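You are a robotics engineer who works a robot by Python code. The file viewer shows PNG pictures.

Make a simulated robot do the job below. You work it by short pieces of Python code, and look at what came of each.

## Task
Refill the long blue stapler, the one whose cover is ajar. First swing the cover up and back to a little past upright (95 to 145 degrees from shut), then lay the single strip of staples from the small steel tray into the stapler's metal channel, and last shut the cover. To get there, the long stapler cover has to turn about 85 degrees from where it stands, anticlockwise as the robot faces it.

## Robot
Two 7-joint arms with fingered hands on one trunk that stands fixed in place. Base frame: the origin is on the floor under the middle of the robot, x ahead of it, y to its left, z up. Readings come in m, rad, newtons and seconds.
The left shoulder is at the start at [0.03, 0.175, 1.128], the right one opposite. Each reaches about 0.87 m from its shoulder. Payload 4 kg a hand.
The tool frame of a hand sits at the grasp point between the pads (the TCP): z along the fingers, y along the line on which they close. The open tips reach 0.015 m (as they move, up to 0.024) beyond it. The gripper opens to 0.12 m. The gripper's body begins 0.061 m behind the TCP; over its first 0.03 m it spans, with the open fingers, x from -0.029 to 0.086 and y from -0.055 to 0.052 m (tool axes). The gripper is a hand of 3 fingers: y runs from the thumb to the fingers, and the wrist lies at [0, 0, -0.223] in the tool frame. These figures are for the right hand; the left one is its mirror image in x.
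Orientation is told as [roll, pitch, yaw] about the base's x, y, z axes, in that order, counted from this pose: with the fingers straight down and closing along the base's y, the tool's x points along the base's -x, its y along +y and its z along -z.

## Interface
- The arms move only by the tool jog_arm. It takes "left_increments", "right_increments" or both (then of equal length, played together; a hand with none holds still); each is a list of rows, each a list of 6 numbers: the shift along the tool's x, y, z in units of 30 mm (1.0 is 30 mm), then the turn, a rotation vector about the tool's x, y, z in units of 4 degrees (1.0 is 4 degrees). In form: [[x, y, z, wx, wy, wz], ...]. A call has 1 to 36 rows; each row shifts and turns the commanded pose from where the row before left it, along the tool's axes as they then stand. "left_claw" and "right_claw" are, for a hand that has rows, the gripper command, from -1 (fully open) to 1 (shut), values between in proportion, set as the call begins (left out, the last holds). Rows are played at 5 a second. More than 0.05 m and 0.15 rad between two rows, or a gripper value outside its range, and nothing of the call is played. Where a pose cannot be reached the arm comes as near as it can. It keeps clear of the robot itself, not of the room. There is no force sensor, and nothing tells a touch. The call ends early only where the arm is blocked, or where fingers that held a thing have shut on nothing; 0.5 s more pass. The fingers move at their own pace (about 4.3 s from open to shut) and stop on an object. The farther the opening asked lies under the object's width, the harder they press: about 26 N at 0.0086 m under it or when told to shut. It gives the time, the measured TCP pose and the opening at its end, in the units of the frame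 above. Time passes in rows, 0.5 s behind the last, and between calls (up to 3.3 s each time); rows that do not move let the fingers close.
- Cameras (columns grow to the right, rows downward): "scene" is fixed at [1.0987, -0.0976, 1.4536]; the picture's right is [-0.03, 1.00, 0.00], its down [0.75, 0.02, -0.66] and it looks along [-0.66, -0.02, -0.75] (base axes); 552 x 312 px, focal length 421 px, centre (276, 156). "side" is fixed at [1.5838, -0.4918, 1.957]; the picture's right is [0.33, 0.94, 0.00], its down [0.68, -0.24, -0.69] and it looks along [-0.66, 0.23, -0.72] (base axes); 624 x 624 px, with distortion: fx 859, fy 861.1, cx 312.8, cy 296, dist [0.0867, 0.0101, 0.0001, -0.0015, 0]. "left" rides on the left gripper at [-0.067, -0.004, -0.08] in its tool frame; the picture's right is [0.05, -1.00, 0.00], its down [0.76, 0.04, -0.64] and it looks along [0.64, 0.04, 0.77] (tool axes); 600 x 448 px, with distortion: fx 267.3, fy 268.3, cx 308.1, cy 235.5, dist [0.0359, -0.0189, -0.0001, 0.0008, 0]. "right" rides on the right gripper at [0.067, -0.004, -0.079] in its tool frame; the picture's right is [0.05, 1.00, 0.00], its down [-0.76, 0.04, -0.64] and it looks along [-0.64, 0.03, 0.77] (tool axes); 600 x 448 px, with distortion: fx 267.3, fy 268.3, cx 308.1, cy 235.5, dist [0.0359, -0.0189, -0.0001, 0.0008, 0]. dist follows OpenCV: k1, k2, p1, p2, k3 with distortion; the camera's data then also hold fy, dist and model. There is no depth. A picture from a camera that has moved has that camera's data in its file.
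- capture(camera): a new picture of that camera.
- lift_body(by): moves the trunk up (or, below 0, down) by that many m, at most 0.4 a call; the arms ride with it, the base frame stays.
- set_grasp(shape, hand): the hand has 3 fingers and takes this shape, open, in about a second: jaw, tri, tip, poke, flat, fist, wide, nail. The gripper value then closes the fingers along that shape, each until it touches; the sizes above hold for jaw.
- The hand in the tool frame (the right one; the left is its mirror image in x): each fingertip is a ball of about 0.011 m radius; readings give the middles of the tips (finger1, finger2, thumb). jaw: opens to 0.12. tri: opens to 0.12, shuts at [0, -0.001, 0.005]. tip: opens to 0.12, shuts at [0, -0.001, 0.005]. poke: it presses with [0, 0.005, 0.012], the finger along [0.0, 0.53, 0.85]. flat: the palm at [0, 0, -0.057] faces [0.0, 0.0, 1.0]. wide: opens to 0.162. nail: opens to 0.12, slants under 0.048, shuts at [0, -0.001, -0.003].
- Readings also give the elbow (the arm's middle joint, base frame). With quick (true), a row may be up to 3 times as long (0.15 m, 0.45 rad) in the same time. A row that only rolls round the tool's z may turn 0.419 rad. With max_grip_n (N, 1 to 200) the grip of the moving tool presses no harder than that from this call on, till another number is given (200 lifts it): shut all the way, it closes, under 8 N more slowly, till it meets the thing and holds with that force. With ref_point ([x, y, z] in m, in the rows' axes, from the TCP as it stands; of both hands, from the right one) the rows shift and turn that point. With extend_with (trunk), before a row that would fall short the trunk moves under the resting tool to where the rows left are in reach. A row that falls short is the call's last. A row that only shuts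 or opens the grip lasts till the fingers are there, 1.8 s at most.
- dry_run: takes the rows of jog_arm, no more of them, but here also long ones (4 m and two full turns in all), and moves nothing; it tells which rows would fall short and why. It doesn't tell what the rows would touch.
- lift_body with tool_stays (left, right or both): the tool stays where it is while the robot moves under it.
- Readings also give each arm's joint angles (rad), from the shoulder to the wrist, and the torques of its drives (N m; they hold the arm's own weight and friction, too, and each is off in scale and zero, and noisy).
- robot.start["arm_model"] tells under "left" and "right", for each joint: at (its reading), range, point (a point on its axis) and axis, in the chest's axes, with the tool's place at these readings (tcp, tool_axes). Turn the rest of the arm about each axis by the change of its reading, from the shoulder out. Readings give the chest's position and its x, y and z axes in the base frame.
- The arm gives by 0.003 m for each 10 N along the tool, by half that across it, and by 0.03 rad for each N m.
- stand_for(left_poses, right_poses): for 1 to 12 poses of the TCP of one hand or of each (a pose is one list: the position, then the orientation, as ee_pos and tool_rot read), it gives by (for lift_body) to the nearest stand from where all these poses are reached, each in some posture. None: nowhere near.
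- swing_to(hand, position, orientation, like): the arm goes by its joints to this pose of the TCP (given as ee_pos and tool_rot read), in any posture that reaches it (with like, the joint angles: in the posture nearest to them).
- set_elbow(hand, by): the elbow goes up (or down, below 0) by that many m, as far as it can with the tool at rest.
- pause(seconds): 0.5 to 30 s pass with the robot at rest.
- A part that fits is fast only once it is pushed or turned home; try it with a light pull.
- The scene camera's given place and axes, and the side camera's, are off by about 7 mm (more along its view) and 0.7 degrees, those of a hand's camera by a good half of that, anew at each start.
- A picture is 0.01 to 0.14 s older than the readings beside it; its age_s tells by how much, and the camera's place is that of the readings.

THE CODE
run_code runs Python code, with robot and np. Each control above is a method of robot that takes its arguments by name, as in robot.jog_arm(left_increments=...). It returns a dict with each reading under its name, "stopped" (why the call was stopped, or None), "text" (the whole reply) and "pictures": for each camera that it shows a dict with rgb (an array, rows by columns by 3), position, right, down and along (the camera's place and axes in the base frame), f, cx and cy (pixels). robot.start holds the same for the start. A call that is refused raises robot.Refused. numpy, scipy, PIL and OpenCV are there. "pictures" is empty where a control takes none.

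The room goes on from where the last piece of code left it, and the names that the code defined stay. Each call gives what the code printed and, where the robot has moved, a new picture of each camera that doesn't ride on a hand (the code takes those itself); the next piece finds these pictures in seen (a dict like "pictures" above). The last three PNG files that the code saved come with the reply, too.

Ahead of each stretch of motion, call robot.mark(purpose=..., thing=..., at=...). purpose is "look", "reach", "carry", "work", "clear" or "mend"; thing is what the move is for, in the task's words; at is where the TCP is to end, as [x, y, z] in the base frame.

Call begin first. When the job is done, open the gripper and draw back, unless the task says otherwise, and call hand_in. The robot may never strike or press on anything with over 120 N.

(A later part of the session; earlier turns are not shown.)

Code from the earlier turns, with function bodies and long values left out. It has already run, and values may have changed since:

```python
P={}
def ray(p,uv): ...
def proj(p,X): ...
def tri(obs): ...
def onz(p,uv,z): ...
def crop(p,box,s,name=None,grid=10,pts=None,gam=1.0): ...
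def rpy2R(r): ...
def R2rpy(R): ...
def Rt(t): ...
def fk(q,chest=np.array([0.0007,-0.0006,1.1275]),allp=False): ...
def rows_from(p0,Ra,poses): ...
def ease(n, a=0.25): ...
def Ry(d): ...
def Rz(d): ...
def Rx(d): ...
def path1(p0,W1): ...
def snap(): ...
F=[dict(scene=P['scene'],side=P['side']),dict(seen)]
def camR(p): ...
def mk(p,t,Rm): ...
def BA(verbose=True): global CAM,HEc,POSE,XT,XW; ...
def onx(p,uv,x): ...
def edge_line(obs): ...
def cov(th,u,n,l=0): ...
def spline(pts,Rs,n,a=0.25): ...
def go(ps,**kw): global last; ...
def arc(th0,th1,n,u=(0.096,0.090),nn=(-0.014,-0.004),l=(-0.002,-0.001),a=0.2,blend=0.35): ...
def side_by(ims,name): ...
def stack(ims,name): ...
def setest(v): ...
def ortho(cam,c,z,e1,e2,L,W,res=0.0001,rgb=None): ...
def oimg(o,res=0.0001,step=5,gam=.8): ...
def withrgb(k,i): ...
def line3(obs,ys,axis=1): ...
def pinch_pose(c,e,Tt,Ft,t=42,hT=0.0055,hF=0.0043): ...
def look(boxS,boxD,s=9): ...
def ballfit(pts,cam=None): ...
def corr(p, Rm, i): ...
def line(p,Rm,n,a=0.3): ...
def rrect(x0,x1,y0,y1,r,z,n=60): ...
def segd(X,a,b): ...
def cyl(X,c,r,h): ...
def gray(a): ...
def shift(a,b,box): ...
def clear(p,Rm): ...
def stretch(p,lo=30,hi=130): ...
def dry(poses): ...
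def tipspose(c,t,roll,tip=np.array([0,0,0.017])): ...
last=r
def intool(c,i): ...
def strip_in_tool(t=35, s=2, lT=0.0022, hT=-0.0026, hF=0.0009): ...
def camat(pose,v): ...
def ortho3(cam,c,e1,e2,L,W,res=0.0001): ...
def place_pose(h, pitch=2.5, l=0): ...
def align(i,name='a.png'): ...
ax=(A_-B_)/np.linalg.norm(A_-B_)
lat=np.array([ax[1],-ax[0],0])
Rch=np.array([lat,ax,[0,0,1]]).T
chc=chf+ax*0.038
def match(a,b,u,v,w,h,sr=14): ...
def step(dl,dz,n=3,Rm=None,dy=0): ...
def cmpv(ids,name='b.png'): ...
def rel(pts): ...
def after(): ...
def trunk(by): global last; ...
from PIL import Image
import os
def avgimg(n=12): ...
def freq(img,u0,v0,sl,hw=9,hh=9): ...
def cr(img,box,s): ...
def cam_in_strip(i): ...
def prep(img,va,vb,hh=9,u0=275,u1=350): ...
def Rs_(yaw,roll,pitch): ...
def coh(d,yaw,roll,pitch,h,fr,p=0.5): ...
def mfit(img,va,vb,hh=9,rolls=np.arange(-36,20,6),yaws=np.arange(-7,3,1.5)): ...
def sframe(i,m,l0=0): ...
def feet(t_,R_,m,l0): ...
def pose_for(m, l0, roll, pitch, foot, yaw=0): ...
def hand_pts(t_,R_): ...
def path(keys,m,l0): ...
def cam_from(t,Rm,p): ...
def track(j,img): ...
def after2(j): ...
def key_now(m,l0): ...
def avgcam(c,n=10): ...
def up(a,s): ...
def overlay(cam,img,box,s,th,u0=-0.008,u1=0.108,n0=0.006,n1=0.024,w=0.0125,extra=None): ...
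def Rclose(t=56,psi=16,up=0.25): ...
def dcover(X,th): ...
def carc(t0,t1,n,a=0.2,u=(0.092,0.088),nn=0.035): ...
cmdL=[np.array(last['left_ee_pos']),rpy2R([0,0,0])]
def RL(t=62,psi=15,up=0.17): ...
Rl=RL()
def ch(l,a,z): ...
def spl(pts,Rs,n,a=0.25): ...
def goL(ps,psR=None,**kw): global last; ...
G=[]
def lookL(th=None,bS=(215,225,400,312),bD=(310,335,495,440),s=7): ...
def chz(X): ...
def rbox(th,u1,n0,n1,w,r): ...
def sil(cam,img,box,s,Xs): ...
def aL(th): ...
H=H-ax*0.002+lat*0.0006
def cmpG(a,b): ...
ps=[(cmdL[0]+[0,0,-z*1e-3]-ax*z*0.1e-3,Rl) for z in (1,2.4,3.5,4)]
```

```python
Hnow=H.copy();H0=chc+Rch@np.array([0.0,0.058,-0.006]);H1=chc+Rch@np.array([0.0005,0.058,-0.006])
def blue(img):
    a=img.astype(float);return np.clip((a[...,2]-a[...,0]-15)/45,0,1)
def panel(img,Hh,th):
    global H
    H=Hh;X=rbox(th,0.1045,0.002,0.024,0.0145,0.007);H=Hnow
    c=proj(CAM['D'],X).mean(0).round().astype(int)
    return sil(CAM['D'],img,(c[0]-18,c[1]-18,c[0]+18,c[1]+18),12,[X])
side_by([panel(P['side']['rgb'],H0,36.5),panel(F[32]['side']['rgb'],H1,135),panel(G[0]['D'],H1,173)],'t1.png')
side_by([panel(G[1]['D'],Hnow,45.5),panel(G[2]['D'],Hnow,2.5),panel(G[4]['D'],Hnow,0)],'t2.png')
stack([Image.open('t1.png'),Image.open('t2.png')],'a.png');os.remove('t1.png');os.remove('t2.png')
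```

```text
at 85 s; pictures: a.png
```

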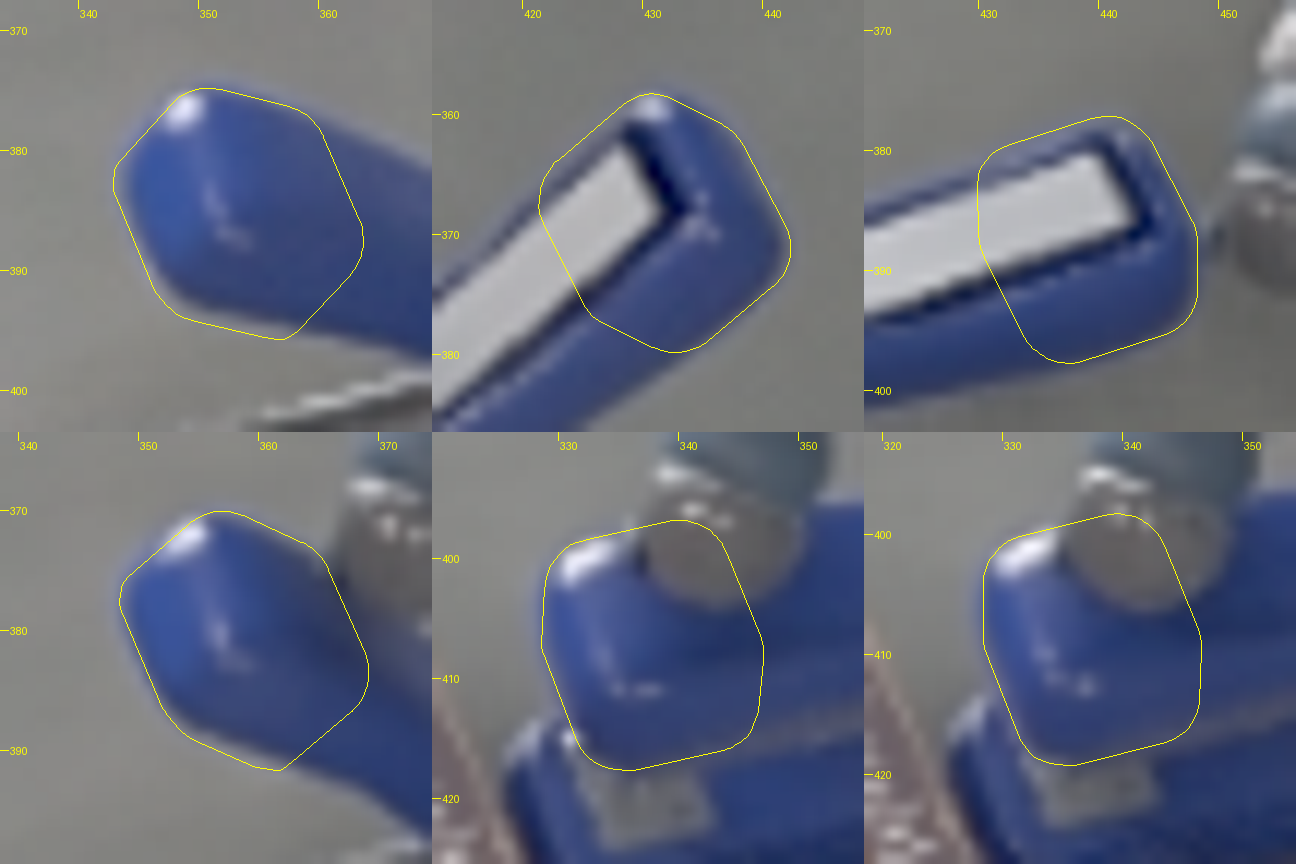

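```python
pE=np.array([0.70,0.10,0.93])
ps=spline([cmdL[0],cmdL[0]+[-0.002,0.003,0.022],cmdL[0]+[-0.03,0.06,0.075],pE],[Rl]*4,18,0.35)
print(robot.dry_run(left_increments=rows_from(cmdL[0],cmdL[1],ps))['text'][:40])
robot.mark(purpose='clear',thing='long blue stapler',at=[float(x) for x in pE])
goL(ps)
lookL(None,(205,235,315,305),(305,365,415,440),11)
print('nose vs first rest',match(G[2]['D'],G[-1]['D'],331,408,4,7,6),'box',match(P['side']['rgb'],G[-1]['D'],300,436,18,22,8),'tray',match(P['side']['rgb'],G[-1]['D'],255,378,42,30,8))
stack([crop(P['side'],(200,335,420,475),5,gam=.7),crop(dict(CAM['D'],rgb=G[-1]['D']),(200,335,420,475),5,gam=.7)],'a.png')
print(last['left_grip_width'],last['right_grip_width'])
```

```text
every row is in reach
left fingertips at
stopped None t 89.4 cmd [0.7  0.1  0.93] err [-0.0028 -0.0021  0.0019] [ 0.06  0.1  -0.15] [[-0.0144, 0.0712, 0.0057], [0.0154, 0.0712, 0.0047], [0.0002, -0.0709, 0.0026]] [-0.326, 0.794, -0.375, 1.689, -0.401, -0.374, 1.578] [-4.64, -17.89, -0.96, -5.24, -0.11, -0.72, -0.33] [0.2787, 0.18, 1.2434] [-0.0001, -0.0005, 1.0233] right [0.6794, -0.3407, 0.9201]
nose vs first rest (array([-0.05,  0.06]), 0.996) box (array([-0.02,  0.02]), 0.997) tray (array([ 0.21, -0.15]), 0.856)
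0.1185 0.1194
at 89 s; pictures: scene, side, b.png, c.png, a.png
```

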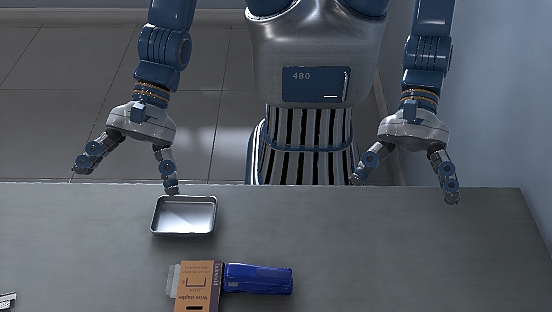

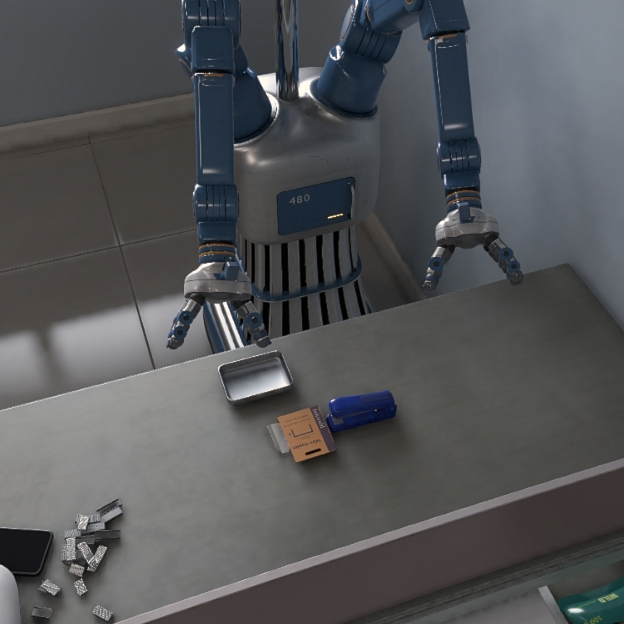

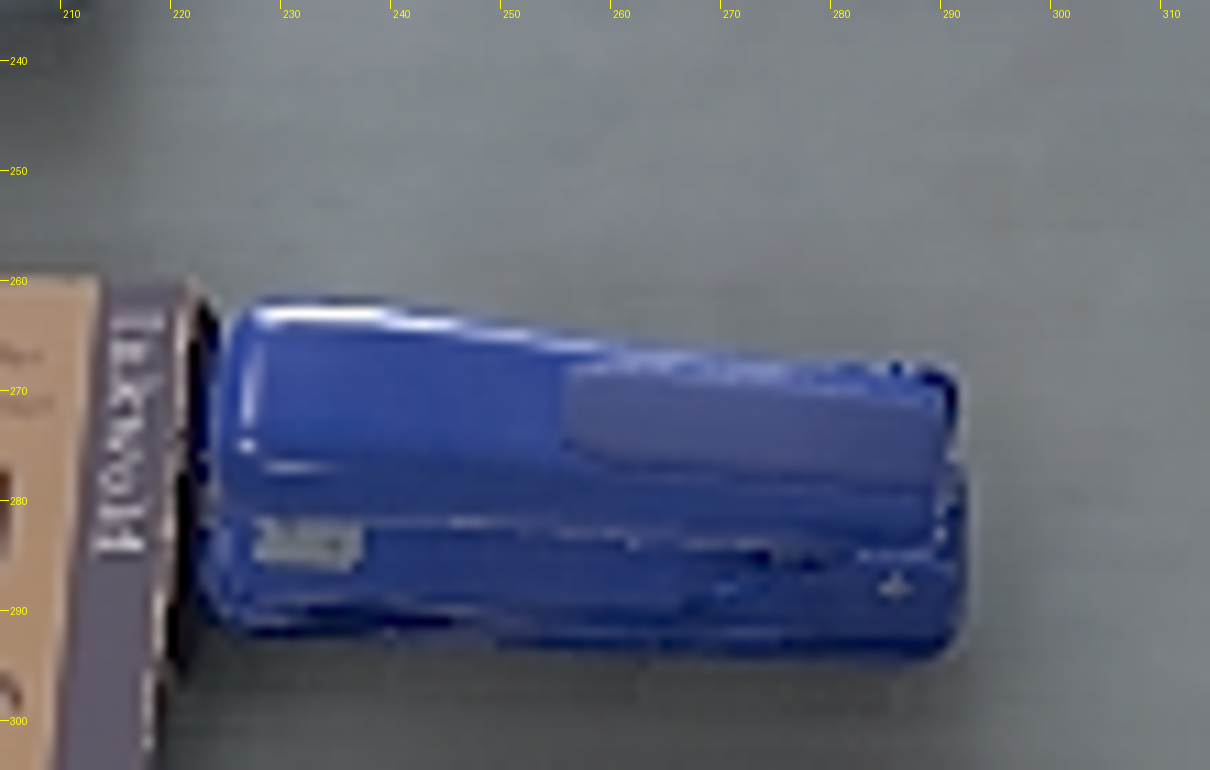

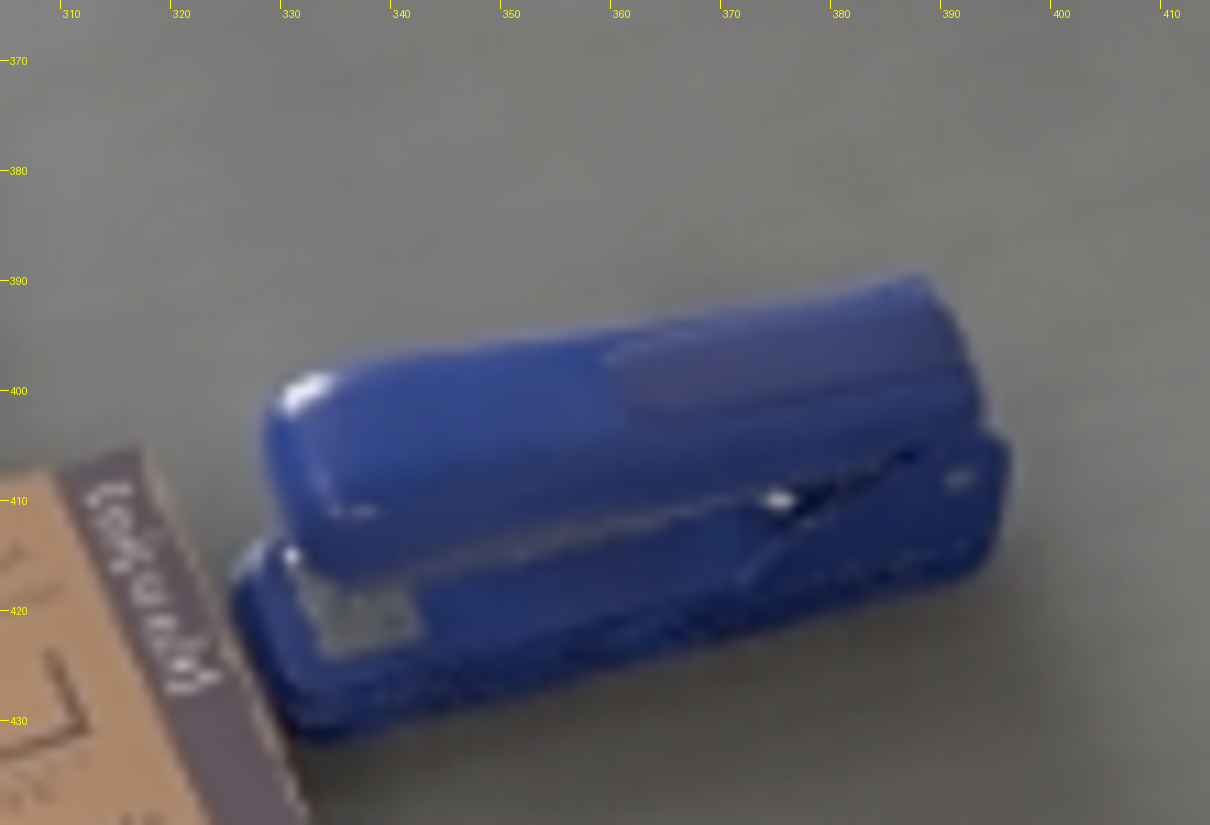

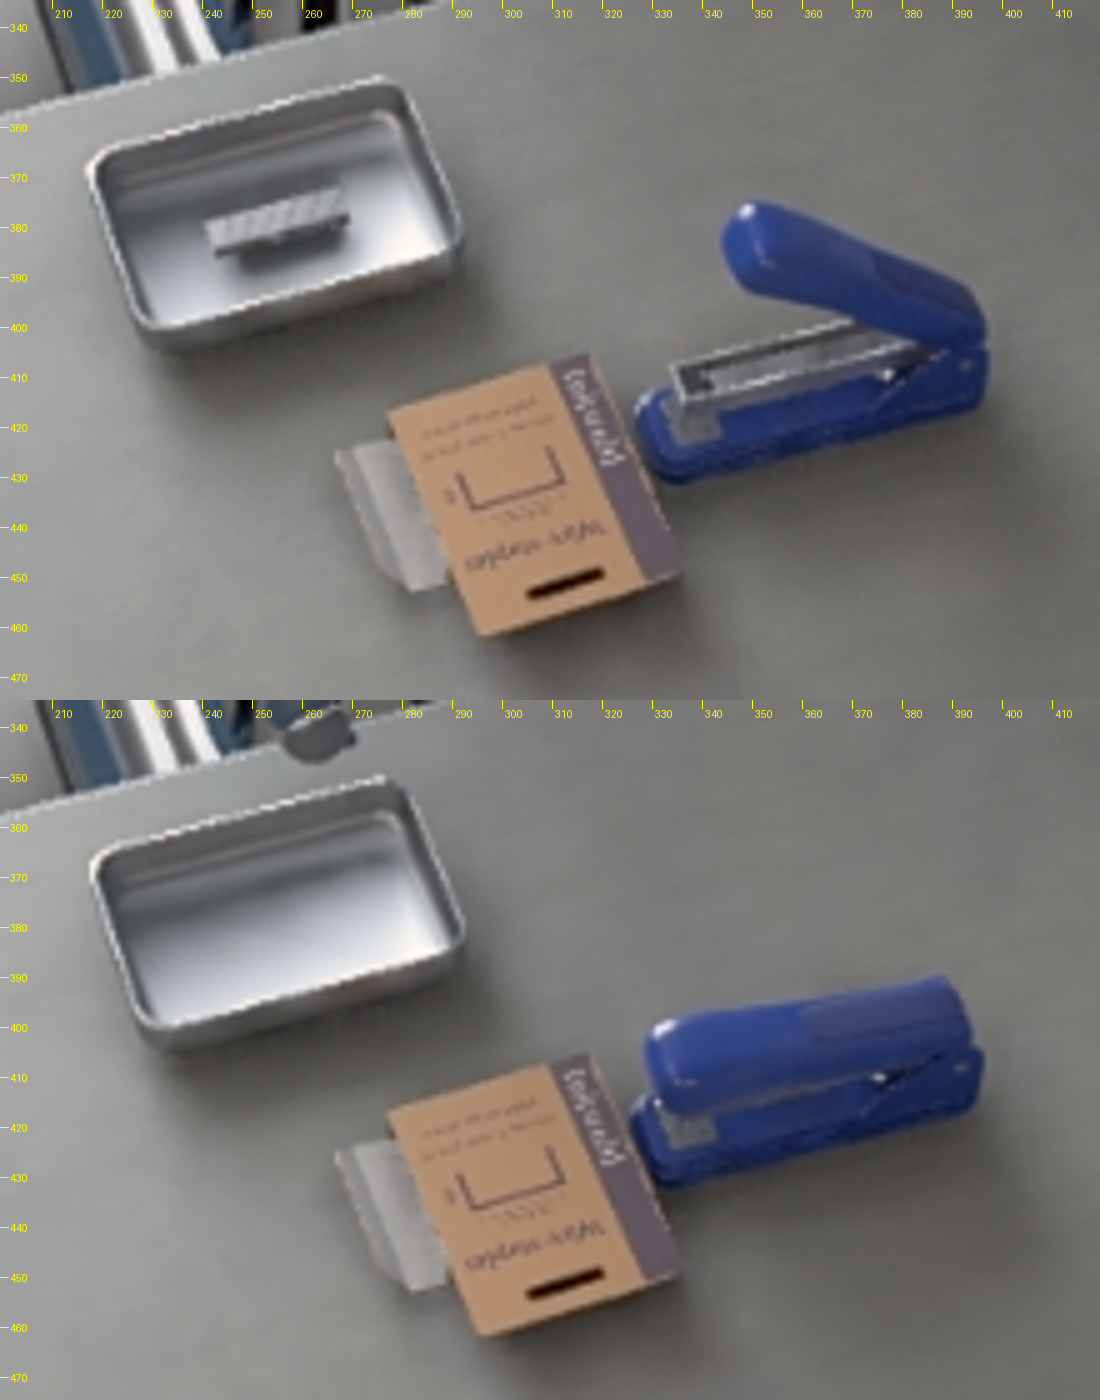

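Request:
hand_in()

```text
Handed in.
```

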